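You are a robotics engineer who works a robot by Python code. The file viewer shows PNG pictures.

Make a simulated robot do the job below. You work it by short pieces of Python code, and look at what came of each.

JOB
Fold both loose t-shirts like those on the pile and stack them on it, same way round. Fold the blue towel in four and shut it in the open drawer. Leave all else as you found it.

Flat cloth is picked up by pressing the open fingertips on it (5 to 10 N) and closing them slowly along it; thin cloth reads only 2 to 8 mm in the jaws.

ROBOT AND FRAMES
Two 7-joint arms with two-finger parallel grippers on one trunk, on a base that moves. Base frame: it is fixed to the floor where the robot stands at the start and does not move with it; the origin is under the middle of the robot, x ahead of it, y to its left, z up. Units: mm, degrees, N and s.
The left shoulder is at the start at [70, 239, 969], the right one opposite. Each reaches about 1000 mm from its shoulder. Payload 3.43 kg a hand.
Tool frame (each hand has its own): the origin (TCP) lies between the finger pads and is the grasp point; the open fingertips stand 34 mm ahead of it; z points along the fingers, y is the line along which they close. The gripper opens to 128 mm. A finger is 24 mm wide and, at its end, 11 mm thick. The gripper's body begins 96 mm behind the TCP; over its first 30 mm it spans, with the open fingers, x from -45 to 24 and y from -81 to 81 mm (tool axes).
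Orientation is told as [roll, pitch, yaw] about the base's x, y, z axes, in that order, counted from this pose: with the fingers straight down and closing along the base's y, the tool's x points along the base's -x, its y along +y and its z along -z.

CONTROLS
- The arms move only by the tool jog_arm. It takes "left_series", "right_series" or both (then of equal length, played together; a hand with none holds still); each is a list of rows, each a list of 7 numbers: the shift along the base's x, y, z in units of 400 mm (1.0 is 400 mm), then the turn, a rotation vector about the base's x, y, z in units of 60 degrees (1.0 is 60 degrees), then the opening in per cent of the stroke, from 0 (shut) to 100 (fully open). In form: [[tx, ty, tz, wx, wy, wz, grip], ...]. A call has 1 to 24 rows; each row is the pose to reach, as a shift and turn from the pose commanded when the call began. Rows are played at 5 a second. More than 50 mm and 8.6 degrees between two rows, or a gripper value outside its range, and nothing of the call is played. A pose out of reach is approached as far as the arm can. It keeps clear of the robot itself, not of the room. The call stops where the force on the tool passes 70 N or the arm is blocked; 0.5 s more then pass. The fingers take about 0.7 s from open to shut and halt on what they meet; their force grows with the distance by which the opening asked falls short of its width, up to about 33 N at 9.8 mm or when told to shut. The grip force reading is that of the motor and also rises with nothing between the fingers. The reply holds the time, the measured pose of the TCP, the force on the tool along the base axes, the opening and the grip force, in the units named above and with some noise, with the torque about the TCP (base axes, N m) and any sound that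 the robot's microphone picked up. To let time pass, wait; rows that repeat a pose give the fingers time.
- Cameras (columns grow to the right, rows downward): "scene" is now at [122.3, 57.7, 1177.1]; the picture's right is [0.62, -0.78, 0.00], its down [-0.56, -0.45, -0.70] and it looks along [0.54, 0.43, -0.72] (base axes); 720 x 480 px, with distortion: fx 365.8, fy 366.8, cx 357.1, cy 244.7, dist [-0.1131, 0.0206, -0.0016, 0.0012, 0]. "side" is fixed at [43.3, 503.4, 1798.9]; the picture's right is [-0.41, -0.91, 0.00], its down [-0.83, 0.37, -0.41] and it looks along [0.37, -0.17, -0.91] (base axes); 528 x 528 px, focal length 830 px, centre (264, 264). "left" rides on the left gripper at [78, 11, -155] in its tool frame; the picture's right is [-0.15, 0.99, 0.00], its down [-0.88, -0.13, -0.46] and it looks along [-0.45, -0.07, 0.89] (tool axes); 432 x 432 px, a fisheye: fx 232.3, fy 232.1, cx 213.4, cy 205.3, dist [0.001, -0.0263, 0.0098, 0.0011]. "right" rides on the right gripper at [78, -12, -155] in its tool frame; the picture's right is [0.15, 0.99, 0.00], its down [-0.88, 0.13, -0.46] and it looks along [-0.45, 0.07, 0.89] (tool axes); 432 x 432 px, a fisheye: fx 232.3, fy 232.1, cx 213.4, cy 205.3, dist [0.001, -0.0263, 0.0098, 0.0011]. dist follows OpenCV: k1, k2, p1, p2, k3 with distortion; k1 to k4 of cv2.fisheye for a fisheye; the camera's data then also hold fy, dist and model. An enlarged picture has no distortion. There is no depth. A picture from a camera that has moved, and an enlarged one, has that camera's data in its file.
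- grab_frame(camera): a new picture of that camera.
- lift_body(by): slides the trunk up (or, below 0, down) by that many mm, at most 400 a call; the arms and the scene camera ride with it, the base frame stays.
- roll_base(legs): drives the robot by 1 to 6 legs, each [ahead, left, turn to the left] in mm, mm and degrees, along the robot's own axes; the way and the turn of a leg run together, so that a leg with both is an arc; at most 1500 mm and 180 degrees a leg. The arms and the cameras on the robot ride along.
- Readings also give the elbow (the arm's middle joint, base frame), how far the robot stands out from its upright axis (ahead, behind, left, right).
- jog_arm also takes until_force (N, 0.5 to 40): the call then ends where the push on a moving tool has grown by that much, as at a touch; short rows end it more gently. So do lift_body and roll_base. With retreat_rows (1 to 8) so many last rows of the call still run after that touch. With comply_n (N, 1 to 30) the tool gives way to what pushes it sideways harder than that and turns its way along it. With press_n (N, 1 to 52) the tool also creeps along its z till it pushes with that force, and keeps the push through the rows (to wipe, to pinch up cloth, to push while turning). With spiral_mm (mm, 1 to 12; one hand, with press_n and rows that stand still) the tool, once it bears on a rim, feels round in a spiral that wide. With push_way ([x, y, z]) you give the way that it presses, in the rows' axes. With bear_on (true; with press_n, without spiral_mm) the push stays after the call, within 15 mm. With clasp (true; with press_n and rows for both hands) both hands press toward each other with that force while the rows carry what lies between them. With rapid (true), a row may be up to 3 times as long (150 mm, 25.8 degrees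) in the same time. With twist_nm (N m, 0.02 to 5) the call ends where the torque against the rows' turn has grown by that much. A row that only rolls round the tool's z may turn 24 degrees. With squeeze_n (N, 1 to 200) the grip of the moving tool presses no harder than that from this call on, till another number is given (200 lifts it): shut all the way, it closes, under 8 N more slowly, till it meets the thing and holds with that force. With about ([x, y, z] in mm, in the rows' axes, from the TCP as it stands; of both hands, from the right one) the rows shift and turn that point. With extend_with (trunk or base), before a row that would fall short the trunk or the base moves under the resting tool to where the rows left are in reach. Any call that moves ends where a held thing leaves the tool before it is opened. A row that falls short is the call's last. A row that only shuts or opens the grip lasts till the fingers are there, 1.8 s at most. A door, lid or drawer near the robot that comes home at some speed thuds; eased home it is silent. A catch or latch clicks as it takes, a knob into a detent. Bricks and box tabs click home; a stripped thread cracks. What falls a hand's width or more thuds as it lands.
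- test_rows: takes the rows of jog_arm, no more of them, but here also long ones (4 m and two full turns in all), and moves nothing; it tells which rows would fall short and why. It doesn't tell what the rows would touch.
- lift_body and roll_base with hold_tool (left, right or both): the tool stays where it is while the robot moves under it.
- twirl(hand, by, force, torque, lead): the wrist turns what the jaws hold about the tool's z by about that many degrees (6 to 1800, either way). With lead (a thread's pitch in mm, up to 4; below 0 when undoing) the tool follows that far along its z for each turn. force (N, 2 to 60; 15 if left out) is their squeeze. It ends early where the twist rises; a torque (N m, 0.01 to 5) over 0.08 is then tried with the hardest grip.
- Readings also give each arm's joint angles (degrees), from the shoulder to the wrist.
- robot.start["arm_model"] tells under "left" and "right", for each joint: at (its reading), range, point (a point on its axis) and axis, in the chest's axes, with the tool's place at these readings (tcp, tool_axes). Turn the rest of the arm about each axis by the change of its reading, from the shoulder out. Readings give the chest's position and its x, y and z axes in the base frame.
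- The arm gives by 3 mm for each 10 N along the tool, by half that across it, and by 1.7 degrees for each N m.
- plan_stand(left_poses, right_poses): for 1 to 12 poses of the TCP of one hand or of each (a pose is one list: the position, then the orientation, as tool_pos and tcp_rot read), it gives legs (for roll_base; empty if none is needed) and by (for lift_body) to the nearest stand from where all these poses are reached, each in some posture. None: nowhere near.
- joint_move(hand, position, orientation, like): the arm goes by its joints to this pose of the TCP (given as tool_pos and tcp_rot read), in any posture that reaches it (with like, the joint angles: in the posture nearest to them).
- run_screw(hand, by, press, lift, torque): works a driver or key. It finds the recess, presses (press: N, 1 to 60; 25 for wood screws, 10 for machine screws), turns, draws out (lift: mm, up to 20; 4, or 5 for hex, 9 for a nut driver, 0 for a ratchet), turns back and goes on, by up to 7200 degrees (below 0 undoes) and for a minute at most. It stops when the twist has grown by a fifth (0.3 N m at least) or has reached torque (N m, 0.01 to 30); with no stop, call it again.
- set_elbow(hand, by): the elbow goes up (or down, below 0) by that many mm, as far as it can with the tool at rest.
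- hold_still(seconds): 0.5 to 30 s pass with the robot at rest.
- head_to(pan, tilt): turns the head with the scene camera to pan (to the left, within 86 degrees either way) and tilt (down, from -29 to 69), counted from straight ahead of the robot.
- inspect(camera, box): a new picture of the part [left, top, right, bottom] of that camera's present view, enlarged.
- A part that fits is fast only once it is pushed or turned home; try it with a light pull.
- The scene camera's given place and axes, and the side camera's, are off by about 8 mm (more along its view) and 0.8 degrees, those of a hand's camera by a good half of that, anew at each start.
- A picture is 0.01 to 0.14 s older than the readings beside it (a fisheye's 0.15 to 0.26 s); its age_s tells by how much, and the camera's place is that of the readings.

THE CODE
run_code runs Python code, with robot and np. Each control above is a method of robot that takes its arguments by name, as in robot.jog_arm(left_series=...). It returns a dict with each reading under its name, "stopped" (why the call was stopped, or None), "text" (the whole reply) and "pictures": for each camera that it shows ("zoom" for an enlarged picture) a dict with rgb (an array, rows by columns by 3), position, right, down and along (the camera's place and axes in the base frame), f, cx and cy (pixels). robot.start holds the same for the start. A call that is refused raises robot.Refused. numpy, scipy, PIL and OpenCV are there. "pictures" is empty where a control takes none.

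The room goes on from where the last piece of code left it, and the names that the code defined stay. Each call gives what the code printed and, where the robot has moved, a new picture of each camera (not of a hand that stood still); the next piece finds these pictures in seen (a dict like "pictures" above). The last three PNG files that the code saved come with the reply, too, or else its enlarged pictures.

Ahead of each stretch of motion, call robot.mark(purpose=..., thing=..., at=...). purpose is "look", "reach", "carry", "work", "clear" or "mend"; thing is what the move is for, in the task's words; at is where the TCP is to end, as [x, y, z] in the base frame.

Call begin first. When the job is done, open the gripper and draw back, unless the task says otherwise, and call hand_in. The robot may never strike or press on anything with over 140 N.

Request:
begin()

```text
The code runs in /workdir/runs/start0.
t: 0.0
left_tool_pos: [424.1, 606.7, 871.2]
left_tcp_rot: [-0.1, 0.1, 0.0]
left_wrist_force: [0.0, 0.0, 0.0]
left_moment: [0.0, 0.0, 0.0]
left_grip_width: 128.0
left_gripper_force: 0.1
left_joint angles: [7.6, 107.0, -3.2, 104.6, 107.4, -90.0, 13.0]
left_elbow: [86.0, 650.0, 1096.0]
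right_tool_pos: [357.1, 58.3, 824.8]
right_tcp_rot: [-0.1, 0.1, -0.1]
right_wrist_force: [0.0, 0.0, 0.0]
right_moment: [0.0, 0.0, 0.0]
right_grip_width: 128.0
right_gripper_force: 0.0
right_joint angles: [94.0, 5.1, -77.8, 124.9, -79.5, 97.9, -59.0]
right_elbow: [498.0, -246.0, 1006.0]
trunk travel left (down, up): [-449.0, 491.0]
robot x, y, heading: [-4.7, -0.8, 0.1]
stands out: [580.0, 300.0, 730.0, 320.0]
chest position: [2.9, 2.3, 972.6]
chest axes: [[1.0, 0.0, -0.003], [0.0, 1.0, -0.0024], [0.003, 0.0024, 1.0]]
head pan, tilt: [38.6, 45.7]
at 0 s; pictures: scene, right, left, side
```

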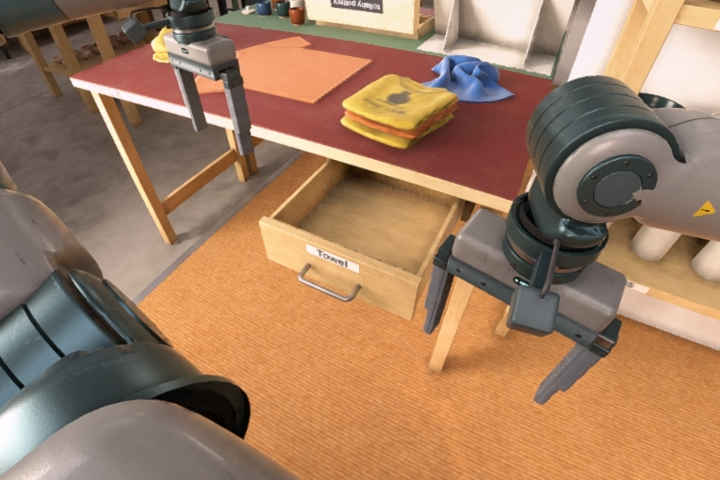

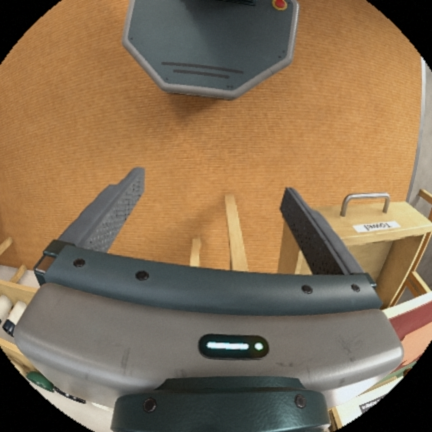

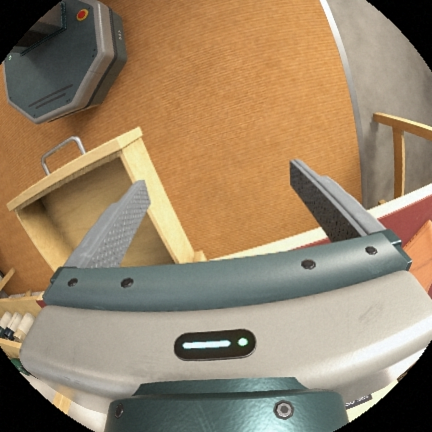

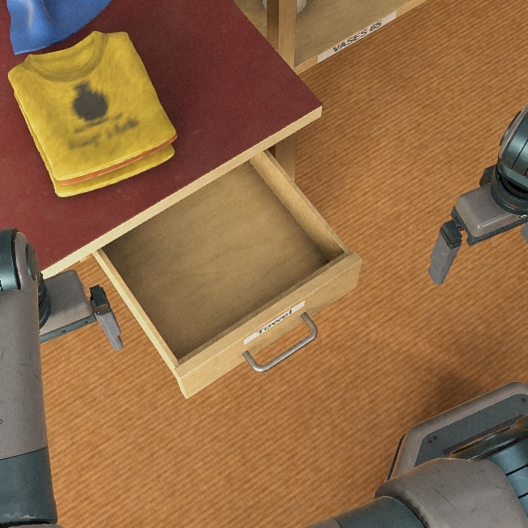

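```python
import json
s=robot.start
for k,v in s.items():
    if k not in('pictures','text'): print(k, v)
for k,v in s['pictures'].items():
    print(k,{a:(b if a!='rgb' else b.shape) for a,b in v.items()})
r=robot.inspect(camera='scene', box=[120,0,400,186])
r=robot.inspect(camera='scene', box=[320,20,540,166])
r=robot.inspect(camera='side', box=[0,0,220,220])
print({a:(b if a!='rgb' else b.shape) for a,b in r['pictures']['zoom'].items()})
```

```text
stopped None
t 0.0
left_tool_pos [424.1, 606.7, 871.2]
left_tcp_rot [-0.1, 0.1, 0.0]
left_wrist_force [0.0, 0.0, 0.0]
left_moment [0.0, 0.0, 0.0]
left_grip_width 128.0
left_gripper_force 0.1
left_joint angles [7.6, 107.0, -3.2, 104.6, 107.4, -90.0, 13.0]
left_elbow [86.0, 650.0, 1096.0]
right_tool_pos [357.1, 58.3, 824.8]
right_tcp_rot [-0.1, 0.1, -0.1]
right_wrist_force [0.0, 0.0, 0.0]
right_moment [0.0, 0.0, 0.0]
right_grip_width 128.0
right_gripper_force 0.0
right_joint angles [94.0, 5.1, -77.8, 124.9, -79.5, 97.9, -59.0]
right_elbow [498.0, -246.0, 1006.0]
trunk travel left (down, up) [-449.0, 491.0]
robot x, y, heading [-4.7, -0.8, 0.1]
stands out [580.0, 300.0, 730.0, 320.0]
chest position [2.9, 2.3, 972.6]
chest axes [[1.0, 0.0, -0.003], [0.0, 1.0, -0.0024], [0.003, 0.0024, 1.0]]
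head pan, tilt [38.6, 45.7]
arm_model {'left': {'at': [7.56, 107.0, -3.24, 104.58, 107.38, -90.03, 13.0], 'range': [[-66.0, 170.0], [-23.0, 147.0], [-147.0, 147.0], [2.0, 144.0], [-164.0, 164.0], [-115.0, 115.0], [-172.0, 172.0]], 'point': [[67.1, 161.0, -3.1], [67.1, 237.2, -2.9], [62.0, 360.0, 34.6], [82.8, 647.1, 124.8], [194.7, 653.2, 135.2], [417.7, 601.8, 136.3], [418.0, 602.0, 81.3]], 'axis': [[0.0, -1.0, -0.0024], [0.9909, -0.0003, 0.1346], [0.0393, -0.9556, -0.2919], [0.0724, 0.2941, -0.953], [-0.9744, 0.2247, -0.0047], [-0.2247, -0.9744, -0.0043], [-0.0051, -0.0033, 1.0]], 'slides': [False, False, False, False, False, False, False], 'tcp': [418.9, 602.5, -99.7], 'tool_axes': [[-1.0, -0.0003, -0.0051], [-0.0003, 1.0, 0.0033], [0.0051, 0.0033, -1.0]]}, 'right': {'at': [94.05, 5.08, -77.81, 124.91, -79.55, 97.88, -58.97], 'range': [[-66.0, 170.0], [-23.0, 147.0], [-147.0, 147.0], [2.0, 144.0], [-164.0, 164.0], [-115.0, 115.0], [-172.0, 172.0]], 'point': [[67.1, -165.6, -3.8], [67.1, -241.7, -4.0], [194.8, -253.1, 5.4], [495.0, -248.0, 34.5], [467.9, -140.7, 55.4], [351.1, 53.5, 87.0], [351.3, 53.7, 32.0]], 'axis': [[0.0, -1.0, -0.0024], [0.0736, 0.0023, -0.9973], [0.9934, -0.0888, 0.0731], [-0.0906, -0.2126, 0.9729], [-0.5105, 0.8488, 0.138], [-0.8574, -0.5147, -0.0058], [0.0046, 0.0037, -1.0]], 'slides': [False, False, False, False, False, False, False], 'tcp': [352.1, 54.4, -149.0], 'tool_axes': [[-1.0, 0.001, -0.0046], [0.001, 1.0, 0.0037], [0.0046, 0.0037, -1.0]]}}
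scene {'position': array([ 122.3,   57.7, 1177.1]), 'right': array([ 0.6242, -0.7812,  0.    ]), 'down': array([-0.561 , -0.4482, -0.6959]), 'along': array([ 0.5437,  0.4344, -0.7181]), 'f': 365.8, 'cx': 357.1, 'cy': 244.7, 'fy': 366.8, 'dist': array([-0.1131,  0.0206, -0.0016,  0.0012,  0.    ]), 'model': 'radial', 'age_s': 0.035, 'rgb': (480, 720, 3)}
right {'position': array([280.3,  47.6, 979.1]), 'right': array([-1.455e-01,  9.894e-01, -9.000e-04]), 'down': array([0.8815, 0.1301, 0.4539]), 'along': array([ 0.4492,  0.0652, -0.891 ]), 'f': 232.3, 'cx': 213.4, 'cy': 205.3, 'fy': 232.1, 'dist': array([ 0.001 , -0.0263,  0.0098,  0.0011]), 'model': 'fisheye', 'age_s': 0.202, 'rgb': (432, 432, 3)}
left {'position': array([ 345.2,  618.3, 1026.2]), 'right': array([ 0.1459,  0.9893, -0.0017]), 'down': array([ 0.8811, -0.1291,  0.4549]), 'along': array([ 0.4498, -0.068 , -0.8905]), 'f': 232.3, 'cx': 213.4, 'cy': 205.3, 'fy': 232.1, 'dist': array([ 0.001 , -0.0263,  0.0098,  0.0011]), 'model': 'fisheye', 'age_s': 0.201, 'rgb': (432, 432, 3)}
side {'position': array([  43.3,  503.4, 1798.9]), 'right': array([-0.4091, -0.9125,  0.    ]), 'down': array([-0.8329,  0.3734, -0.4084]), 'along': array([ 0.3727, -0.1671, -0.9128]), 'f': 829.6, 'cx': 264.0, 'cy': 264.0, 'age_s': 0.028, 'rgb': (528, 528, 3)}
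{'position': array([  43.3,  503.4, 1798.9]), 'right': array([-0.4091, -0.9125,  0.    ]), 'down': array([-0.8329,  0.3734, -0.4084]), 'along': array([ 0.3727, -0.1671, -0.9128]), 'f': 1991.1, 'cx': 633.6, 'cy': 633.6, 'age_s': 0.028, 'rgb': (528, 528, 3)}
at 0 s; pictures: 002_zoom.png, 003_zoom.png, 004_zoom.png
```

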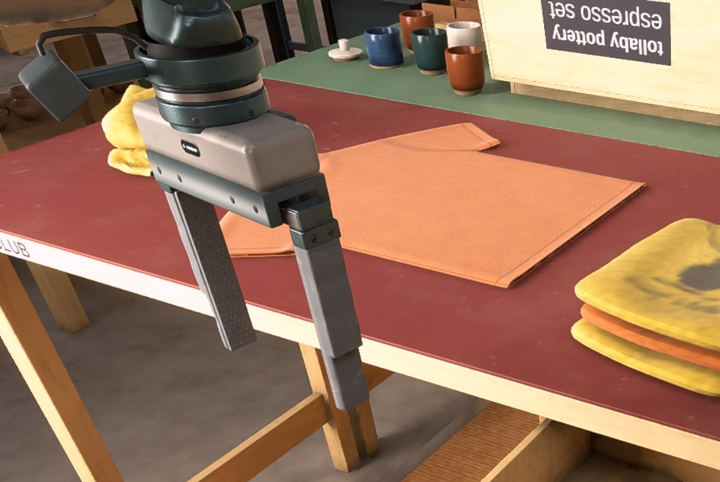

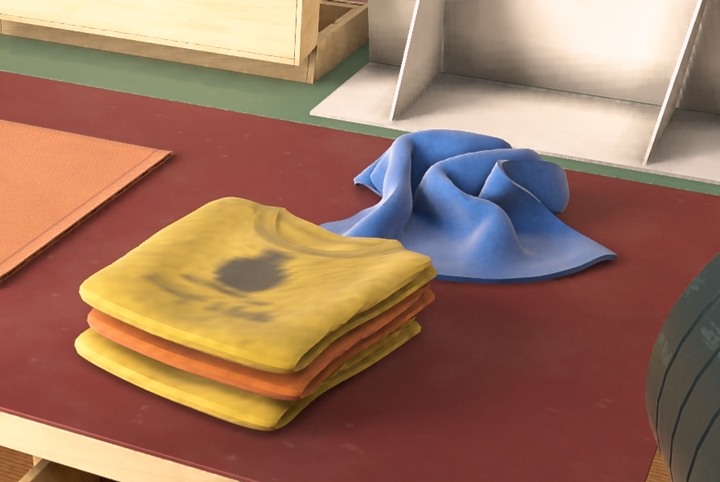

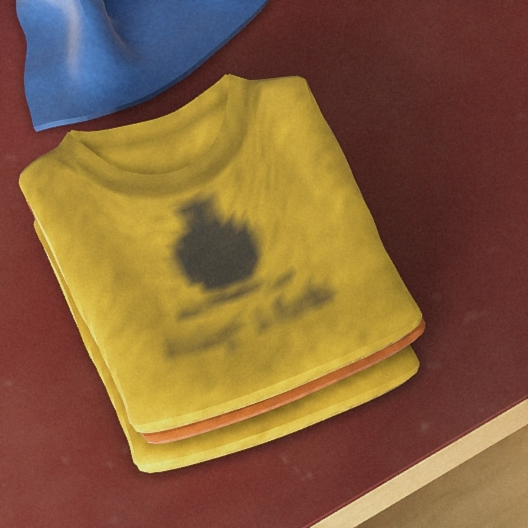

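```python
import cv2
from PIL import Image, ImageDraw
from scipy.spatial.transform import Rotation as Rot
def Kof(p): return np.array([[p['f'],0,p['cx']],[0,p.get('fy',p['f']),p['cy']],[0,0,1.]])
def Rof(p): return np.array([p['right'],p['down'],p['along']],float)
def ray(p,uv):
    uv=np.array(uv,float).reshape(-1,1,2)
    m=p.get('model')
    if m=='fisheye': n=cv2.fisheye.undistortPoints(uv,Kof(p),np.array(p['dist'],float))
    elif m=='radial': n=cv2.undistortPointsIter(uv,Kof(p),np.array(p['dist'],float),None,None,(3,50,1e-9))
    else: n=cv2.undistortPoints(uv,Kof(p),None)
    n=n.reshape(-1,2); d=np.c_[n,np.ones(len(n))]@Rof(p)
    return d/np.linalg.norm(d,axis=1)[:,None]
def onz(p,uv,z):
    d=ray(p,uv); o=np.array(p['position'],float)
    t=(z-o[2])/d[:,2]
    return (o+d*t[:,None]).squeeze()
def proj(p,X):
    X=np.array(X,float).reshape(-1,3); c=(X-p['position'])@Rof(p).T
    m=p.get('model')
    if m=='fisheye':
        r=np.hypot(c[:,0],c[:,1]); th=np.arctan2(r,c[:,2]); k=p['dist']
        td=th*(1+k[0]*th**2+k[1]*th**4+k[2]*th**6+k[3]*th**8)
        x=c[:,0]/np.maximum(r,1e-9)*td; y=c[:,1]/np.maximum(r,1e-9)*td
    else:
        x=c[:,0]/c[:,2]; y=c[:,1]/c[:,2]
        bad=c[:,2]<=1
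        if m=='radial':
            k1,k2,p1,p2,k3=p['dist']; r2=x*x+y*y; bad|=r2>2.5; f=1+k1*r2+k2*r2**2+k3*r2**3
            x,y=x*f+2*p1*x*y+p2*(r2+2*x*x), y*f+p1*(r2+2*y*y)+2*p2*x*y
        x=np.where(bad,-50,x); y=np.where(bad,-50,y)
    return np.c_[p['f']*x+p['cx'],p.get('fy',p['f'])*y+p['cy']]
def tri(*obs):
    A=np.zeros((3,3));b=np.zeros(3);L=[]
    for p,uv in obs:
        d=ray(p,uv)[0];o=np.array(p['position'],float);M=np.eye(3)-np.outer(d,d);A+=M;b+=M@o;L.append((M,o))
    X=np.linalg.solve(A,b)
    return X.round(1),[round(float(np.linalg.norm(M@(X-o))),1) for M,o in L]
S0=robot.start['pictures']
np.set_printoptions(suppress=True,precision=1,linewidth=160)
a=robot.inspect(camera='scene', box=[240,140,480,330])['pictures']['zoom']
b=robot.inspect(camera='side', box=[80,90,400,410])['pictures']['zoom']
Za,Zb=a,b
print(a['rgb'].shape,b['rgb'].shape)
```

```text
(482, 720, 3) (528, 528, 3)
at 0 s; pictures: 005_zoom.png, 006_zoom.png
```

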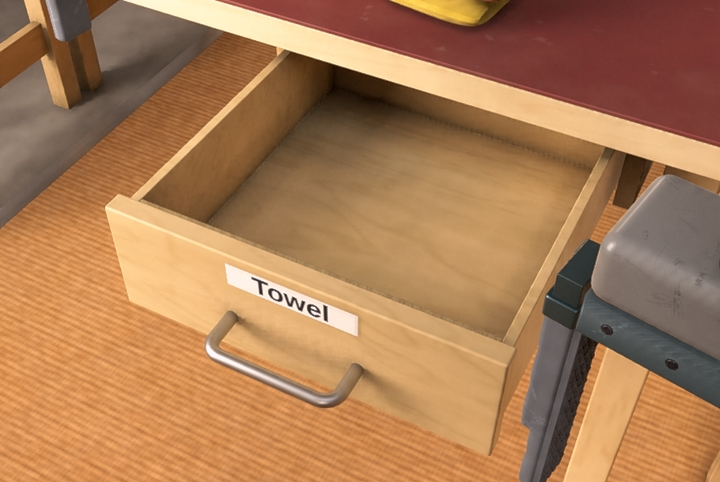

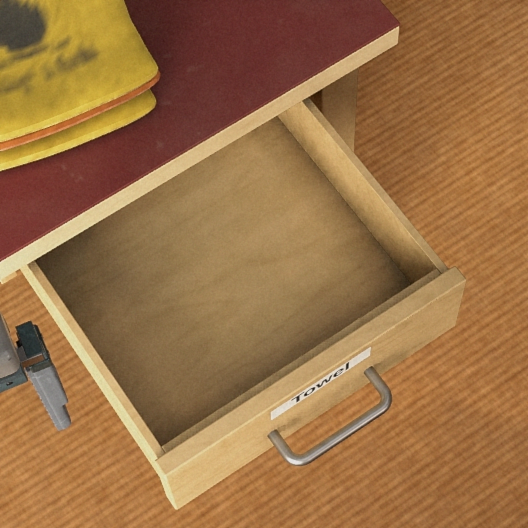

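```python
print('front top L', tri((Za,(107,207)),(Zb,(164,474))))
print('front top R', tri((Za,(508,364)),(Zb,(465,279))))
print('front bot L', tri((Za,(130,301)),(Zb,(178,509))))
print('front bot R', tri((Za,(490,454)),(Zb,(456,323))))
print('handle L', tri((Za,(232,317)),(Zb,(273,435))))
print('handle R', tri((Za,(357,369)),(Zb,(369,371))))
print('label TL', tri((Za,(225,263)),(Zb,(270,409))))
print('label TR', tri((Za,(358,317)),(Zb,(370,346))))
sc,sd=S0['scene'],S0['side']
print('pile near R top', tri((sc,(411,130)),(sd,(175,133))))
print('pile near L top', tri((sc,(343,104)),(sd,(57,178))))
print('towel corner', tri((sc,(424,83)),(sd,(15,54))))
for z in (700,720,740,760):
    print(z, onz(sd,[(321,107),(45,269),(235,0)],z)[:,:2].tolist(), onz(sc,[(510,199),(70,77),(300,138)],z)[:,:2].tolist())
```

```text
front top L (array([372.3, 477. , 757.8]), [5.7, 5.7])
front top R (array([418.8, 188.5, 771.8]), [4.2, 4.2])
front bot L (array([368.8, 475.3, 665.4]), [6.8, 6.8])
front bot R (array([416.9, 187.9, 682.4]), [4.7, 4.7])
handle L (array([384.2, 379.4, 702.8]), [6.6, 6.6])
handle R (array([400.3, 282.5, 708.1]), [5.8, 5.8])
label TL (array([387.1, 379.2, 755.1]), [4.5, 4.5])
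label TR (array([402.6, 282.7, 757.8]), [4.7, 4.7])
pile near R top (array([656.7, 359.8, 850. ]), [0.3, 0.3])
pile near L top (array([658.2, 525.8, 849.7]), [2.9, 2.9])
towel corner (array([925.7, 506.6, 808.4]), [18.1, 18.1])
700 [[703.8361352470051, 108.22083607977186], [614.4151943456196, 594.690277216589], [958.6106597073721, 146.81107079919514]] [[789.6305163765662, 177.5279237558429], [490.6347520001613, 1788.7521326888975], [689.2482016699752, 698.7189597689173]]
720 [[691.8143655637399, 115.41310405538803], [604.0208874142224, 593.0287925097624], [941.9519890420272, 153.3009958005748]] [[761.6560658891814, 172.5047452290836], [475.1941839012235, 1716.1865433915216], [665.4817710822588, 671.8474879697592]]
740 [[679.7925958804749, 122.6053720310041], [593.6265804828253, 591.3673078029358], [925.2933183766824, 159.79092080195448]] [[733.6816154017964, 167.4815667023243], [459.7536158022857, 1643.6209540941459], [641.7153404945423, 644.976016170601]]
760 [[667.7708261972097, 129.79764000662027], [583.232273551428, 589.7058230961092], [908.6346477113375, 166.2808458033341]] [[705.7071649144115, 162.458388175565], [444.3130477033479, 1571.0553647967702], [617.9489099068259, 618.1045443714429]]
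at 0 s; pictures: none, as the robot has not moved
```

```python
for z in (770,780,790,800,810,820):
    A=onz(Zb,[(399,27),(0,262)],z)[:,:2]; B=onz(Za,[(720,141),(200,0)],z)[:,:2]
    d=(A[1]-A[0]);d/=np.linalg.norm(d);n=np.array([d[1],-d[0]])
    e=B[1]-B[0]
    print(z,A,B,(B-A[0])@n, np.degrees(np.arctan2(-d[0],d[1])),np.degrees(np.arctan2(-e[0],e[1])))
def ortho(p,z,x0,x1,y0,y1,s=1.0,grid=100,fn=None,O=None,ang=0,pts=None):
    # picture: up = +x, left = +y
    H=int((x1-x0)*s);W=int((y1-y0)*s)
    xs=x1-(np.arange(H)+.5)/s; ys=y1-(np.arange(W)+.5)/s
    X,Y=np.meshgrid(xs,ys,indexing='ij')
    if O is not None:
        c,sn=np.cos(np.radians(ang)),np.sin(np.radians(ang))
        X,Y=O[0]+c*X-sn*Y,O[1]+sn*X+c*Y
    uv=proj(p,np.c_[X.ravel(),Y.ravel(),np.full(X.size,z)]).astype(np.float32)
    im=cv2.remap(np.ascontiguousarray(p['rgb']),uv[:,0].reshape(H,W),uv[:,1].reshape(H,W),cv2.INTER_CUBIC)
    I=Image.fromarray(im);D=ImageDraw.Draw(I,'RGBA')
    if grid:
        for x in range(int(np.ceil(x0/grid))*grid,int(x1)+1,grid):
            v=(x1-x)*s;D.line([(0,v),(W,v)],fill=(255,255,255,70));D.text((2,v),str(x),fill=(0,255,255,255))
        for y in range(int(np.ceil(y0/grid))*grid,int(y1)+1,grid):
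            u=(y1-y)*s;D.line([(u,0),(u,H)],fill=(255,255,255,70));D.text((u+2,2),str(y),fill=(0,255,255,255))
    if pts is not None:
        for q in pts:
            u,v=(y1-q[1])*s,(x1-q[0])*s;D.ellipse([u-3,v-3,u+3,v+3],outline=(0,255,0,255))
    if fn:I.save(fn)
    return I
ortho(sc,795,300,1200,50,1600,0.8,fn='o1.png')
ortho(sd,795,300,1200,50,900,0.8,fn='o2.png')
```

```text
770 [[662.3 131.8]
 [587.4 535.7]] [[691.8 176.1]
 [598.1 607.2]] [37.1 23.6] 10.507981818955338 12.260413969848997
780 [[656.3 135.4]
 [582.1 535.4]] [[677.8 173.1]
 [586.5 593.7]] [28.1 14.9] 10.507981818955331 12.26041396984899
790 [[650.2 139. ]
 [576.8 535.1]] [[663.9 170.2]
 [574.8 580.2]] [19.1  6.2] 10.507981818955328 12.260413969848983
800 [[644.2 142.6]
 [571.5 534.8]] [[649.9 167.3]
 [563.1 566.7]] [10.1 -2.4] 10.507981818955333 12.260413969848996
810 [[638.2 146.2]
 [566.2 534.5]] [[635.9 164.4]
 [551.4 553.2]] [  1.  -11.1] 10.507981818955342 12.26041396984899
820 [[632.2 149.9]
 [560.9 534.1]] [[621.9 161.5]
 [539.7 539.7]] [ -8.  -19.8] 10.507981818955338 12.260413969849
at 0 s; pictures: o1.png, o2.png
```

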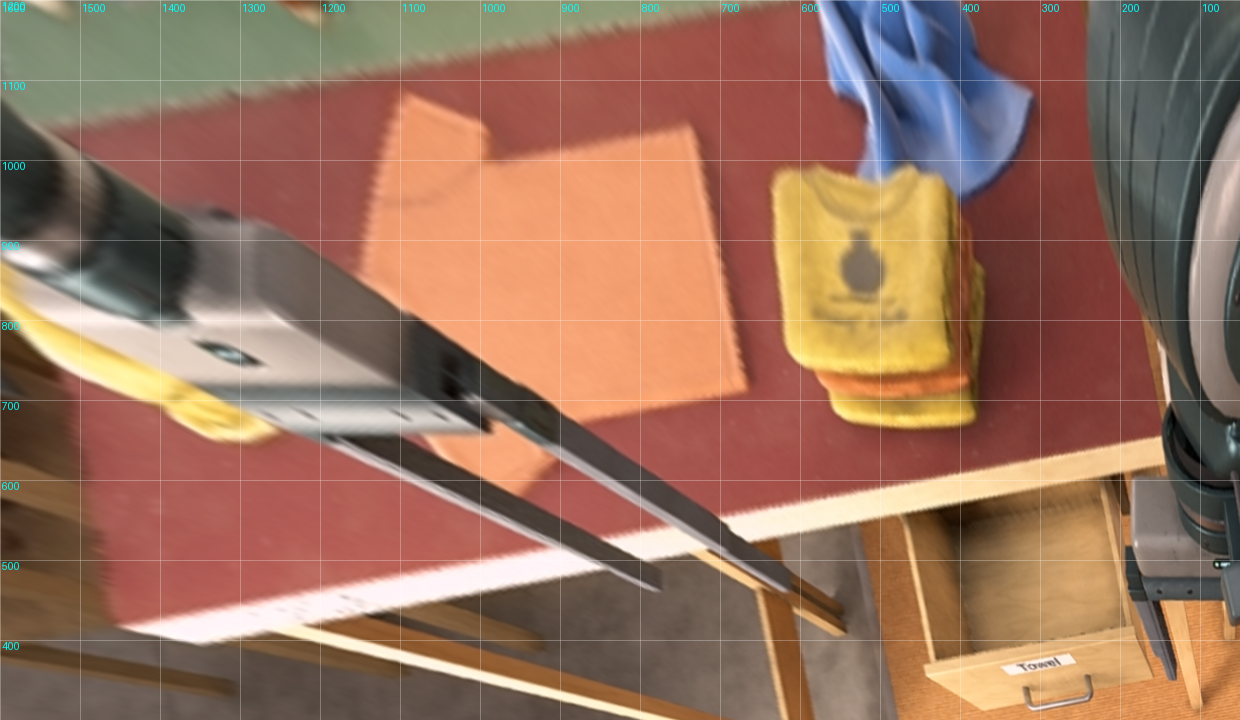

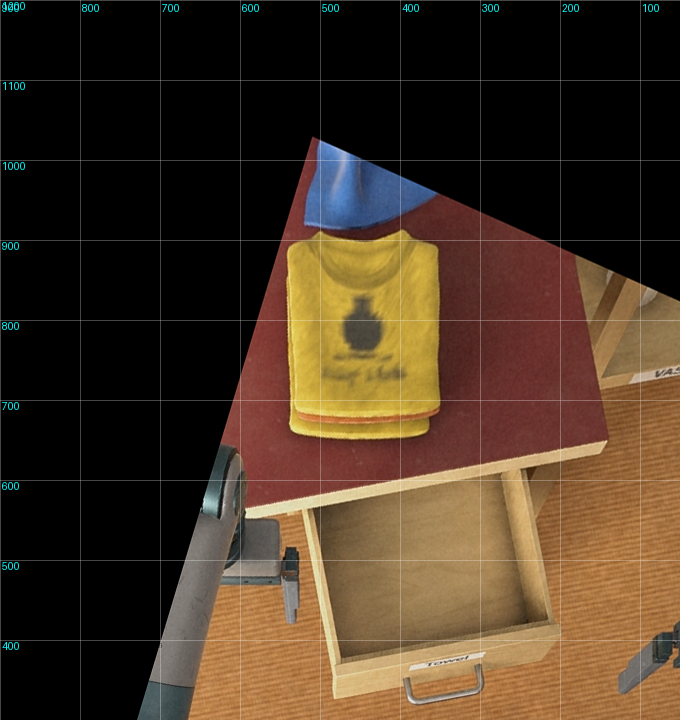

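```python
L=robot.inspect(camera='left', box=[0,0,160,160])['pictures']['zoom']
R_=robot.inspect(camera='right', box=[100,0,320,130])['pictures']['zoom']
Q=robot.inspect(camera='side', box=[340,350,528,528])['pictures']['zoom']
l,r=S0['left'],S0['right']
print('estop',tri((l,(82,15)),(r,(280,4))))
for z in (0,150,250,300,350):
    print(z,onz(r,[(165,92),(235,92),(290,58),(125,42),(200,2)],z)[:,:2].round().tolist())
```

```text
estop (array([-85.5, 204.6, 250.8]), [6.5, 6.5])
0 [[285.0, -154.0], [249.0, 131.0], [49.0, 334.0], [66.0, -360.0], [-138.0, -70.0]]
150 [[285.0, -123.0], [254.0, 118.0], [84.0, 290.0], [98.0, -298.0], [-74.0, -52.0]]
250 [[284.0, -102.0], [257.0, 110.0], [108.0, 261.0], [120.0, -256.0], [-31.0, -40.0]]
300 [[284.0, -92.0], [259.0, 105.0], [120.0, 246.0], [131.0, -235.0], [-10.0, -34.0]]
350 [[284.0, -82.0], [260.0, 101.0], [132.0, 231.0], [142.0, -215.0], [11.0, -28.0]]
at 0 s; pictures: 007_zoom.png, 008_zoom.png, 009_zoom.png
```

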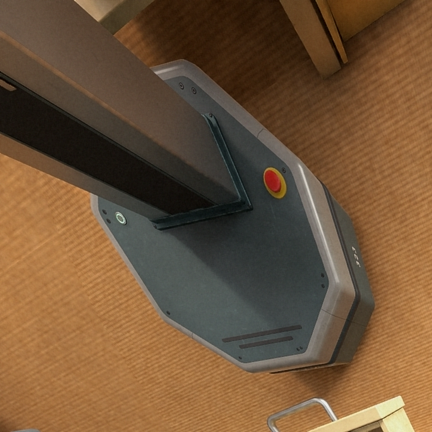

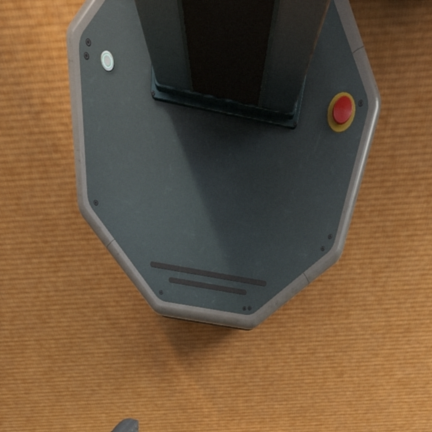

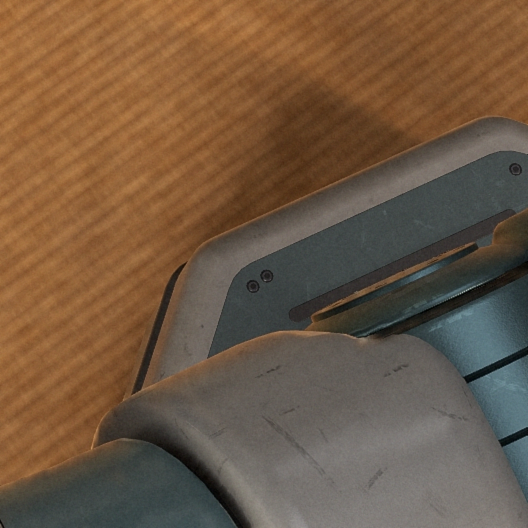

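```python
R0=np.diag([-1.,1,-1])
def rpy2R(r): return Rot.from_euler('xyz',r,degrees=True).as_matrix()@R0
def R2rpy(R): return Rot.from_matrix(R@R0.T).as_euler('xyz',degrees=True)
ST={'last':robot.start}
def upd(r):
    ST['last']={**ST['last'],**{k:v for k,v in r.items() if k!='pictures'}}; return r
def pose(h):
    r=ST['last']; return np.array(r[h+'_tool_pos'],float), rpy2R(r[h+'_tcp_rot'])
def brief(r=None,hs=('left','right')):
    r=r or ST['last']
    if r.get('stopped'): print('STOPPED:',r['stopped'])
    for h in hs:
        print(h,'pos',r[h+'_tool_pos'],'rot',r[h+'_tcp_rot'],'F',r[h+'_wrist_force'],'w',r[h+'_grip_width'],'gf',r[h+'_gripper_force'],'q',r[h+'_joint angles'],'elb',r[h+'_elbow'])
robot.mark(purpose='reach',thing='orange t-shirt',at=[357,58,1175])
r=upd(robot.lift_body(by=350)); brief()
p,R=pose('right')
tgt=np.array([380,-400,p[2]])
n=11
rows=[list((tgt-p)*(0.5-0.5*np.cos(np.pi*(i+1)/16))/400)+[0,0,0,100] for i in range(16)]
print(robot.test_rows(right_series=rows)['text'])
robot.mark(purpose='reach',thing='orange t-shirt',at=tgt.tolist())
r=upd(robot.jog_arm(right_series=rows)); brief(); print(r['text'])
```

```text
left pos [424.4, 606.5, 1219.9] rot [-0.2, 0.1, 0.0] F [0.1, 0.1, -1.4] w 128.0 gf 0.0 q [7.7, 106.9, -3.4, 104.8, 107.3, -90.0, 13.2] elb [86.0, 650.0, 1445.0]
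right pos [356.8, 58.5, 1173.4] rot [-0.1, 0.1, 0.0] F [0.1, -0.4, -0.6] w 128.0 gf 0.0 q [94.0, 5.1, -78.0, 125.1, -79.6, 97.8, -58.8] elb [498.0, -246.0, 1355.0]
every row is in reach
left pos [424.4, 606.3, 1221.6] rot [-0.1, 0.1, 0.0] F [0.0, -0.1, -1.6] w 128.0 gf 0.0 q [7.4, 106.8, -3.3, 104.3, 107.3, -90.0, 12.8] elb [87.0, 650.0, 1445.0]
right pos [379.3, -400.8, 1174.5] rot [-0.1, 0.1, 0.0] F [0.0, -0.1, 0.0] w 128.0 gf 0.0 q [86.9, 80.5, -68.9, 135.9, -77.2, 102.9, -123.2] elb [171.0, -657.0, 1326.0]
t: 9.0
left_tool_pos: [424.4, 606.3, 1221.6]
left_tcp_rot: [-0.1, 0.1, 0.0]
left_wrist_force: [0.0, -0.1, -1.6]
left_moment: [0.02, 0.0, -0.02]
left_grip_width: 128.0
left_gripper_force: 0.0
left_joint angles: [7.4, 106.8, -3.3, 104.3, 107.3, -90.0, 12.8]
left_elbow: [87.0, 650.0, 1445.0]
right_tool_pos: [379.3, -400.8, 1174.5]
right_tcp_rot: [-0.1, 0.1, 0.0]
right_wrist_force: [0.0, -0.1, 0.0]
right_moment: [0.03, 0.05, 0.01]
right_grip_width: 128.0
right_gripper_force: 0.0
right_joint angles: [86.9, 80.5, -68.9, 135.9, -77.2, 102.9, -123.2]
right_elbow: [171.0, -657.0, 1326.0]
right joints allow a turn about the tool's z of: [290.0, -50.0]
trunk travel left (down, up): [-799.0, 141.0]
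robot x, y, heading: [-4.7, -0.8, 0.1]
stands out: [470.0, 300.0, 720.0, 730.0]
chest position: [2.9, 0.5, 1323.3]
chest axes: [[1.0, 0.0, -0.0022], [0.0, 1.0, -0.0004], [0.0022, 0.0004, 1.0]]
head pan, tilt: [38.6, 45.7]
at 9 s; pictures: scene, right, left, side
```

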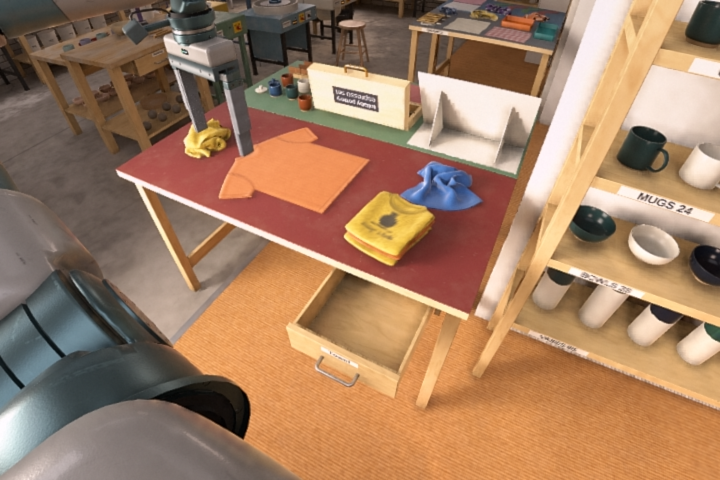

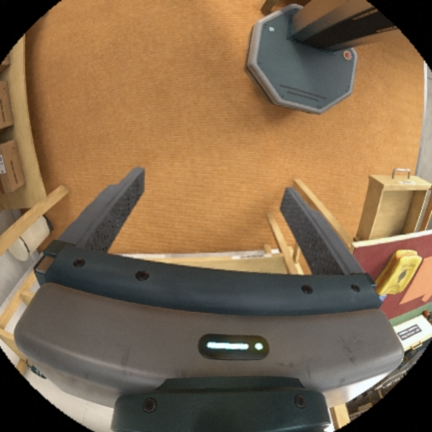

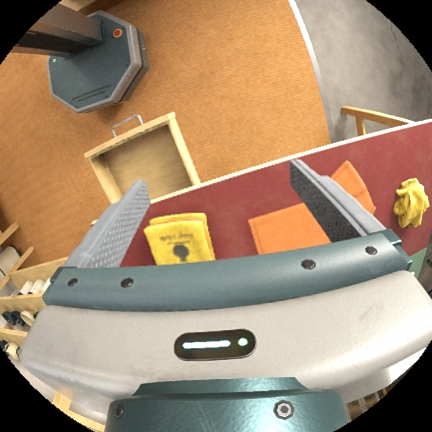

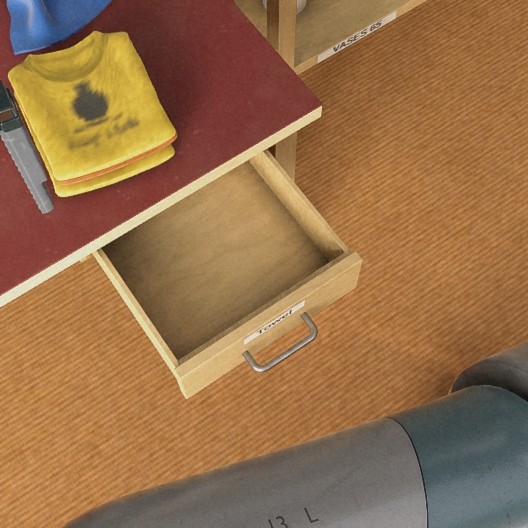

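```python
S1=dict(seen); s1=S1['scene']
print('post foot',onz(s1,(478,377),0),'table leg FR',onz(s1,(421,408),0),'FL',onz(s1,(194,290),0))
print('FL corner',tri((s1,(117,170)),(sc,(70,78))))
print('hem near',tri((s1,(322,212)),(sc,(314,103))))
print('hem far',tri((s1,(369,160)),(sc,(372,60))))
print('FR corner',tri((s1,(469,313)),(sd,(321,107))))
print('drawer FL',tri((s1,(286,325)),(sc,(259,221))))
Z=robot.inspect(camera='scene', box=[160,100,400,260])['pictures']['zoom']
Z2=robot.inspect(camera='scene', box=[330,150,510,270])['pictures']['zoom']
ortho(s1,808,300,1300,0,1500,0.8,fn='o1.png')
Image.fromarray(Z['rgb']).save('z1.png');Image.fromarray(Z2['rgb']).save('z2.png')
```

```text
post foot [980.1  62.5   0. ] table leg FR [711.  189.7   0. ] FL [ 477.2 1454.1    0. ]
FL corner (array([ 421.6, 1461.3,  787.4]), [2.0, 2.0])
hem near (array([729.8, 680.3, 784.6]), [1.2, 1.2])
hem far (array([1039.9,  734.3,  794.8]), [0.2, 0.2])
FR corner (array([640.9, 147.7, 818.7]), [7.5, 7.5])
drawer FL (array([393.4, 502.8, 733.5]), [0.0, 0.0])
at 9 s; pictures: o1.png, z1.png, z2.png
```

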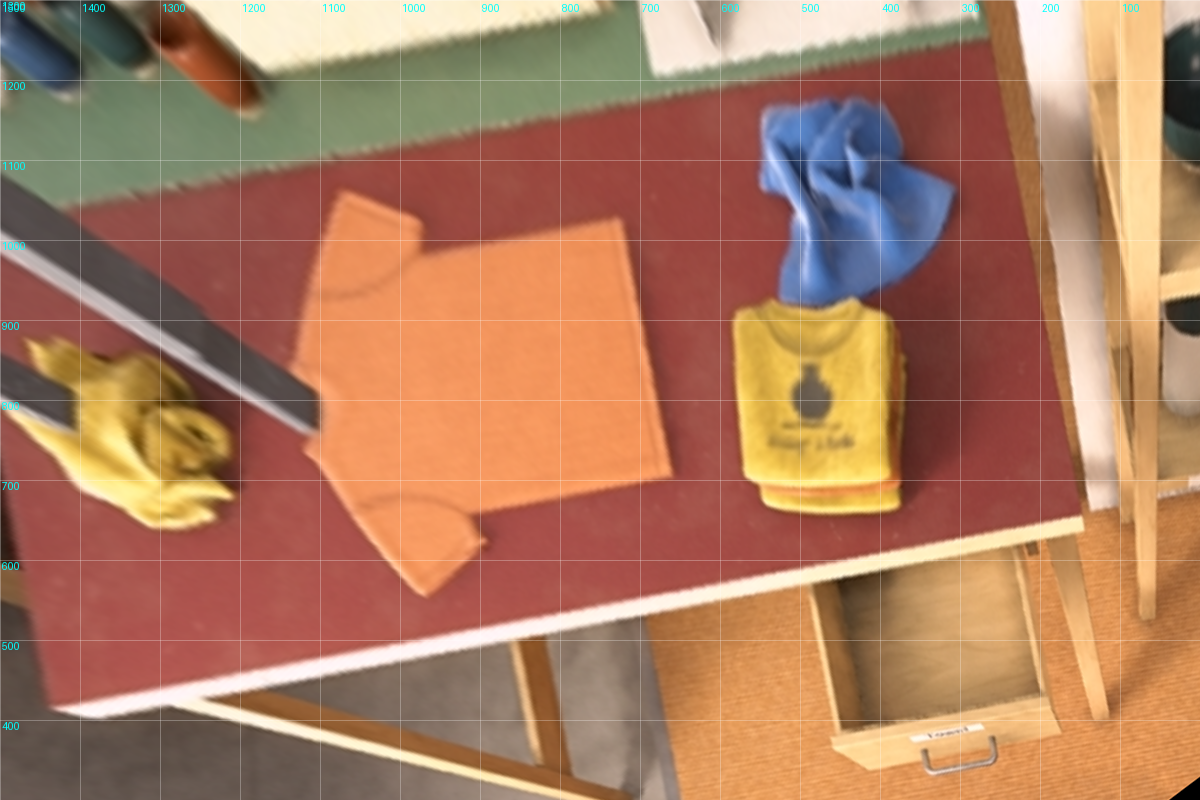

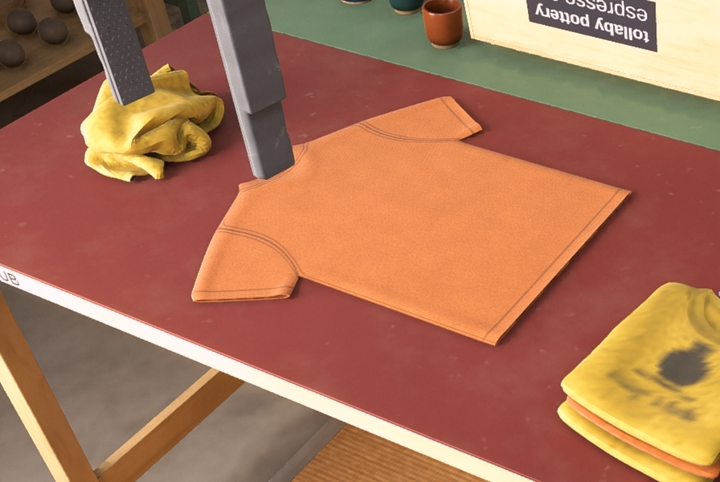

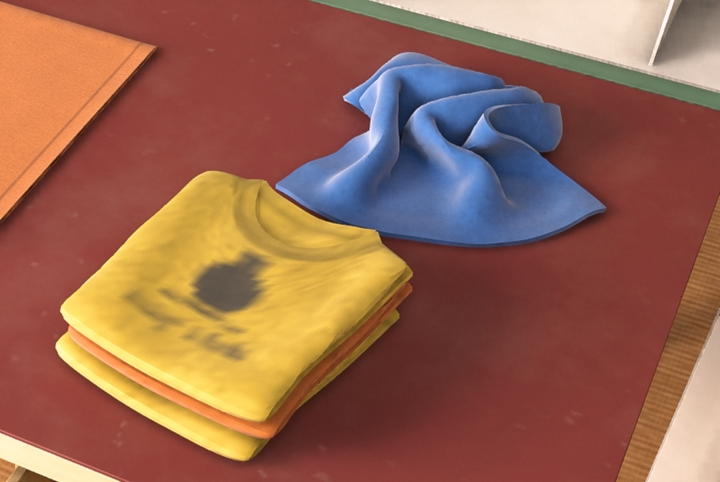

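```python
robot.mark(purpose='reach',thing='orange t-shirt',at=[705,462,1175])
r=upd(robot.roll_base(legs=[[333,759,10.5]])); print(r['stopped'],r['robot x, y, heading'])
robot.mark(purpose='look',thing='orange t-shirt',at=list(r['right_tool_pos']))
r=upd(robot.head_to(pan=0,tilt=60)); brief(); print(r['chest position'])
```

```text
None [260.7, 769.4, 10.8]
left pos [565.7, 1446.7, 1221.6] rot [-0.1, 0.1, 10.8] F [0.1, 0.4, -1.1] w 128.0 gf 0.2 q [7.4, 106.8, -3.3, 104.3, 107.3, -90.0, 12.8] elb [226.0, 1426.0, 1445.0]
right pos [710.4, 449.1, 1174.5] rot [-0.1, 0.1, 10.8] F [0.0, 0.1, -0.1] w 128.0 gf 0.1 q [86.9, 80.5, -68.9, 136.0, -77.2, 102.8, -123.1] elb [554.0, 158.0, 1326.0]
[265.4, 772.6, 1323.3]
at 15 s; pictures: scene, right, left, side
```

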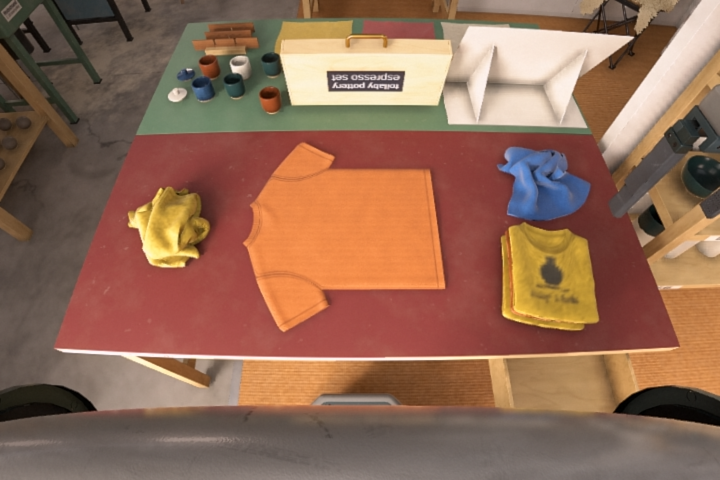

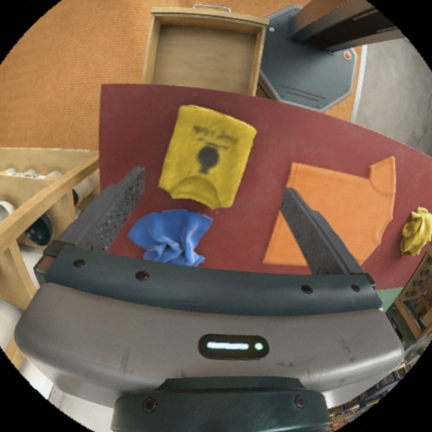

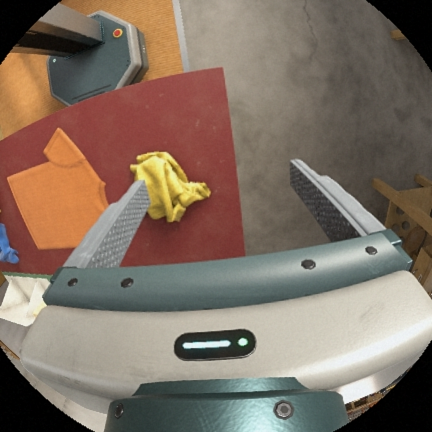

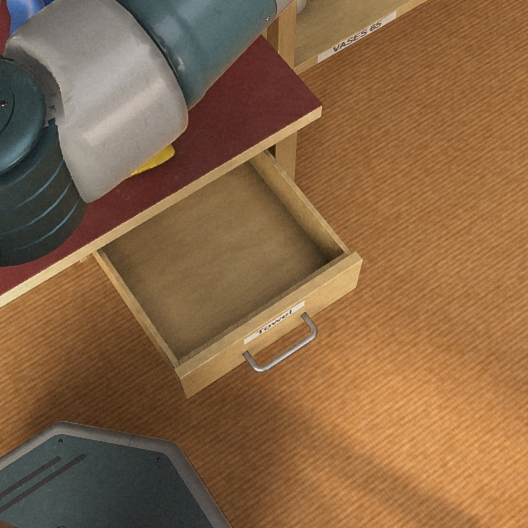

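```python
S2=dict(seen)
def zoom(cam,box): return robot.inspect(camera=cam,box=[int(v) for v in box])['pictures']['zoom']
Zs=zoom('scene',[200,130,500,340])
Zr=zoom('right',[250,130,420,300])
Zl=zoom('left',[0,110,160,270])
for k,v in dict(Zs=Zs,Zr=Zr,Zl=Zl).items(): print(k,{a:(b if a!='rgb' else b.shape) for a,b in v.items()})
print({a:(b if a!='rgb' else b.shape) for a,b in S2['scene'].items()})
```

```text
Zs {'position': array([ 385.4,  795.5, 1507.8]), 'right': array([ 0.2, -1. ,  0. ]), 'down': array([-0.9, -0.2, -0.5]), 'along': array([ 0.5,  0.1, -0.9]), 'f': 815.7, 'cx': 377.6, 'cy': 263.0, 'age_s': 0.025, 'rgb': (482, 720, 3)}
Zr {'position': array([ 637.2,  424.3, 1328.9]), 'right': array([-0.3,  0.9, -0. ]), 'down': array([0.8, 0.3, 0.5]), 'along': array([ 0.4,  0.1, -0.9]), 'f': 350.2, 'cx': -55.9, 'cy': 189.5, 'age_s': 0.192, 'rgb': (432, 432, 3)}
Zl {'position': array([ 486.2, 1443.7, 1376.7]), 'right': array([-0.,  1., -0.]), 'down': array([0.9, 0. , 0.5]), 'along': array([ 0.5,  0. , -0.9]), 'f': 343.4, 'cx': 512.2, 'cy': 257.1, 'age_s': 0.191, 'rgb': (432, 432, 3)}
{'position': array([ 385.4,  795.5, 1507.8]), 'right': array([ 0.2, -1. ,  0. ]), 'down': array([-0.9, -0.2, -0.5]), 'along': array([ 0.5,  0.1, -0.9]), 'f': 365.8, 'cx': 357.1, 'cy': 244.7, 'fy': 366.8, 'dist': array([-0.1,  0. , -0. ,  0. ,  0. ]), 'model': 'radial', 'age_s': 0.025, 'rgb': (480, 720, 3)}
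at 15 s; pictures: 019_zoom.png, 020_zoom.png, 021_zoom.png
```

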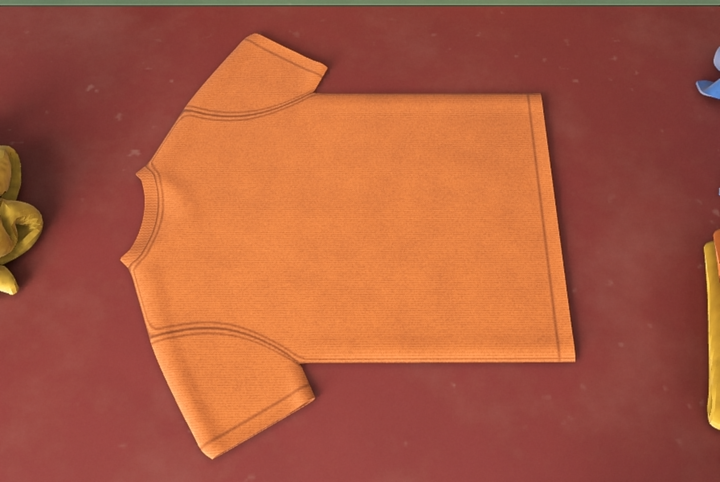

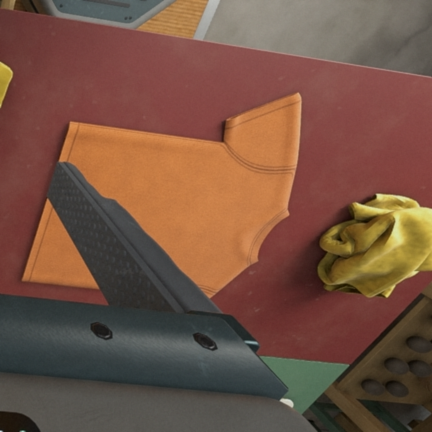

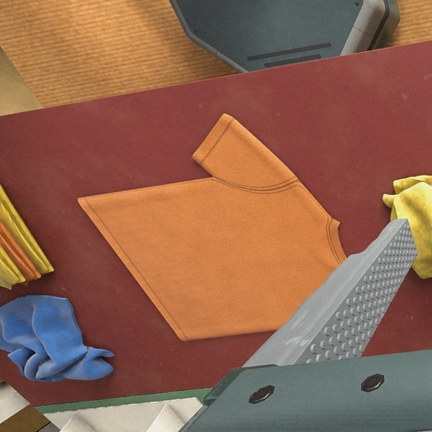

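```python
from scipy.optimize import least_squares
OBS=[] # (pointname, camname, pic, uv, sigma_px)
def add(n,*l):
    for cam,p,uv,s in l: OBS.append((n,cam,p,np.array(uv,float),s))
s2,l2,r2=S2['scene'],S2['left'],S2['right']
add('hemN',('scene',Zs,(575,361),1),('right',Zr,(70,122),1),('left',Zl,(78,198),1),('scene',Z,(497,344),2),('scene',sc,(314,103),1.5))
add('hemF',('scene',Zs,(542,94),1),('right',Zr,(22,281),1),('left',Zl,(183,340),1.5),('scene',Z,(632,191),2),('scene',sc,(372,60),1.5))
add('slNt',('scene',Zs,(212,459),1.5),('right',Zr,(300,93),1.5),('left',Zl,(224,113),1.5),('scene',Z,(192,301),2))
add('slNb',('scene',Zs,(315,399),1.5),('right',Zr,(225,119),1.5),('left',Zl,(192,157),1.5),('scene',Z,(290,296),2))
add('colN',('scene',Zs,(121,260),1),('right',Zr,(289,214),1),('left',Zl,(339,222),1),('scene',Z,(239,186),2))
add('colF',('scene',Zs,(136,175),1),('right',Zr,(258,261),1))
add('slFt',('scene',Zs,(254,33),1.5),('scene',Z,(450,96),2))
add('slFb',('scene',Zs,(328,68),1.5),('scene',Z,(482,129),2))
add('TFR',('scene',s2,(679,346),1),('right',r2,(101,84),1),('side',sd,(321,107),1),('scene',s1,(469,313),1))
add('TFL',('scene',s2,(55,348),1),('left',l2,(223,68),1),('scene',s1,(117,170),1),('scene',sc,(70,78),1))
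add('TBR',('scene',s2,(592,134),1),('scene',s1,(517,179),1))
add('dTL',('scene',Za,(107,207),2),('side',Zb,(164,474),2),('scene',s1,(286,325),1),('left',S1['left'],(174,112),1.5))
add('dTR',('scene',Za,(508,364),2),('side',Zb,(465,279),2),('left',S1['left'],(85,154),1.5),('right',r2,(151,8),1.5))
add('dBL',('scene',Za,(130,301),2),('side',Zb,(178,509),2))
add('dBR',('scene',Za,(490,454),2),('side',Zb,(456,323),2))
add('hL',('scene',Za,(232,317),2),('side',Zb,(273,435),2))
add('hR',('scene',Za,(357,369),2),('side',Zb,(369,371),2))
add('lTL',('scene',Za,(225,263),1.5),('side',Zb,(270,409),1.5))
add('lTR',('scene',Za,(358,317),1.5),('side',Zb,(370,346),1.5))
CAL={c:np.zeros(6) for c in('scene','left','right','side')}
def fix(p,cam,cal=None):
    c=(CAL if cal is None else cal)[cam]
    R=Rof(p); Rn=Rot.from_rotvec(np.radians(c[:3])).as_matrix()@R
    q=dict(p); q['position']=np.array(p['position'])+c[3:]@R; q['right'],q['down'],q['along']=Rn; return q
PLANE={'hemN':3,'hemF':3,'slNt':3,'slNb':3,'colN':5,'colF':5,'slFt':3,'slFb':3,'TFR':0,'TFL':0,'TBR':0}
def bundle(known={},ztab=None):
    names=sorted({o[0] for o in OBS}-set(known)); cams=list(CAL)
    X0=[tri(*[(o[2],o[3]) for o in OBS if o[0]==n])[0] for n in names]
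    def unpack(x): return {c:x[6*i:6*i+6] for i,c in enumerate(cams)},{**dict(zip(names,x[25:].reshape(-1,3))),**known},x[24]
    def res(x):
        cal,P,zt=unpack(x);e=[]
        for n,c,p,uv,s in OBS: e+=list((proj(fix(p,c,cal),P[n])[0]-uv)/s)
        for c in cams:
            k=1 if c in('scene','side') else .55
            e+=list(cal[c][:3]/(.6*k))+list(cal[c][3:]/(np.array([5,5,8])*k))
        for n,h in PLANE.items(): e.append((P[n][2]-zt-h)/(2 if h else .5))
        if ztab: e.append((zt-ztab)/.7)
        return np.array(e)
    s=least_squares(res,np.r_[np.zeros(24),800,np.ravel(X0)],loss='soft_l1')
    cal,P,zt=unpack(s.x); e=res(s.x)
    print('ztab',zt,'rms',np.sqrt(np.mean(e**2)))
    for i,o in enumerate(OBS):
        if np.hypot(*e[2*i:2*i+2])>2: print('  big',o[0],o[1],e[2*i:2*i+2])
    return cal,P,zt
cal,P,zt=bundle()
with np.printoptions(precision=2): print(cal)
for n in P: print(n,P[n])
```

```text
ztab 779.5959875745187 rms 0.44807249225530227
  big dTL left [-1.2  1.8]
{'scene': array([ 0.45, -0.05, -0.05, -2.94,  1.76,  1.78]), 'left': array([ 0.39,  0.04,  0.25, -1.51,  1.6 ,  2.55]), 'right': array([-0.29, -0.3 , -0.38,  0.66, -1.23, -2.74]), 'side': array([-0.24,  0.78, -0.19, -2.24,  0.26, -4.6 ])}
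TBR [1278.   264.9  779.6]
TFL [ 417.9 1459.   779.5]
TFR [668.9 149.8 779.6]
colF [ 842.2 1149.8  784.3]
colN [ 738.1 1130.1  783.6]
dBL [382.1 492.5 637.1]
dBR [437.5 194.7 643.1]
dTL [384.5 494.1 735.1]
dTR [438.6 195.3 740. ]
hL [398.9 393.5 674.5]
hR [417.3 293.4 676.5]
hemF [1037.2  729.9  784.2]
hemN [714.3 668.5 782.5]
lTL [400.8 393.1 730.3]
lTR [418.8 293.5 730. ]
slFb [1031.   979.8  783.2]
slFt [1069.8 1079.4  782.7]
slNb [630.5 903.2 783.1]
slNt [557.9 981.7 784. ]
at 15 s; pictures: none, as the robot has not moved
```

```python
CAL=cal; ZT=zt
O=P['TFR'][:2].copy(); d=P['TFL'][:2]-O; ANG=np.degrees(np.arctan2(-d[0],d[1])); print(ANG,np.linalg.norm(d))
RT=Rot.from_euler('z',ANG,degrees=True).as_matrix()
def T2B(q):
    q=np.array(q,float); return q@RT.T+np.r_[O,ZT]
def B2T(q): return (np.array(q,float)-np.r_[O,ZT])@RT
for n in P: print(n,B2T(P[n]))
def top(p,cam,h,u0,u1,v0,v1,s=1.0,fn=None,grid=50,pts=None):
    return ortho(fix(p,cam),ZT+h,u0,u1,v0,v1,s,grid,fn,O,ANG,pts)
def at(p,cam,uv,h=3): return B2T(onz(fix(p,cam),uv,ZT+h))
def triT(*obs):
    X,e=tri(*[(fix(p,c),uv) for p,c,uv in obs]); return B2T(X).round(1),e
top(s2,'scene',3,-50,700,-30,1400,0.9,'o1.png',100)
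Zp=zoom('scene',[470,200,630,350]); Zpr=zoom('right',[145,90,275,220])
Image.fromarray(Zp['rgb']).save('z1.png');Image.fromarray(cv2.resize(Zpr['rgb'],None,fx=2,fy=2,interpolation=cv2.INTER_CUBIC)).save('z2.png')
```

```text
10.85287596877911 1333.0629701057373
TBR [619.8  -1.6  -0. ]
TFL [   0.  1333.1   -0.1]
TFR [ 0.  0. -0.]
colF [358.4 949.5   4.7]
colN [252.5 949.8   4. ]
dBL [-217.2  390.6 -142.5]
dBR [-218.8   87.7 -136.5]
dTL [-214.5  391.7  -44.5]
dTR [-217.7   88.1  -39.6]
hL [-219.4  290.3 -105.1]
hR [-220.1  188.4 -103.1]
hemF [470.9 500.4   4.6]
hemN [142.2 500.9   2.9]
lTL [-217.5  289.5  -49.3]
lTR [-218.6  188.2  -49.6]
slFb [511.8 747.1   3.6]
slFt [568.7 837.6   3.1]
slNb [104.1 747.2   3.5]
slNt [ 47.6 838.    4.4]
at 15 s; pictures: o1.png, z1.png, z2.png
```

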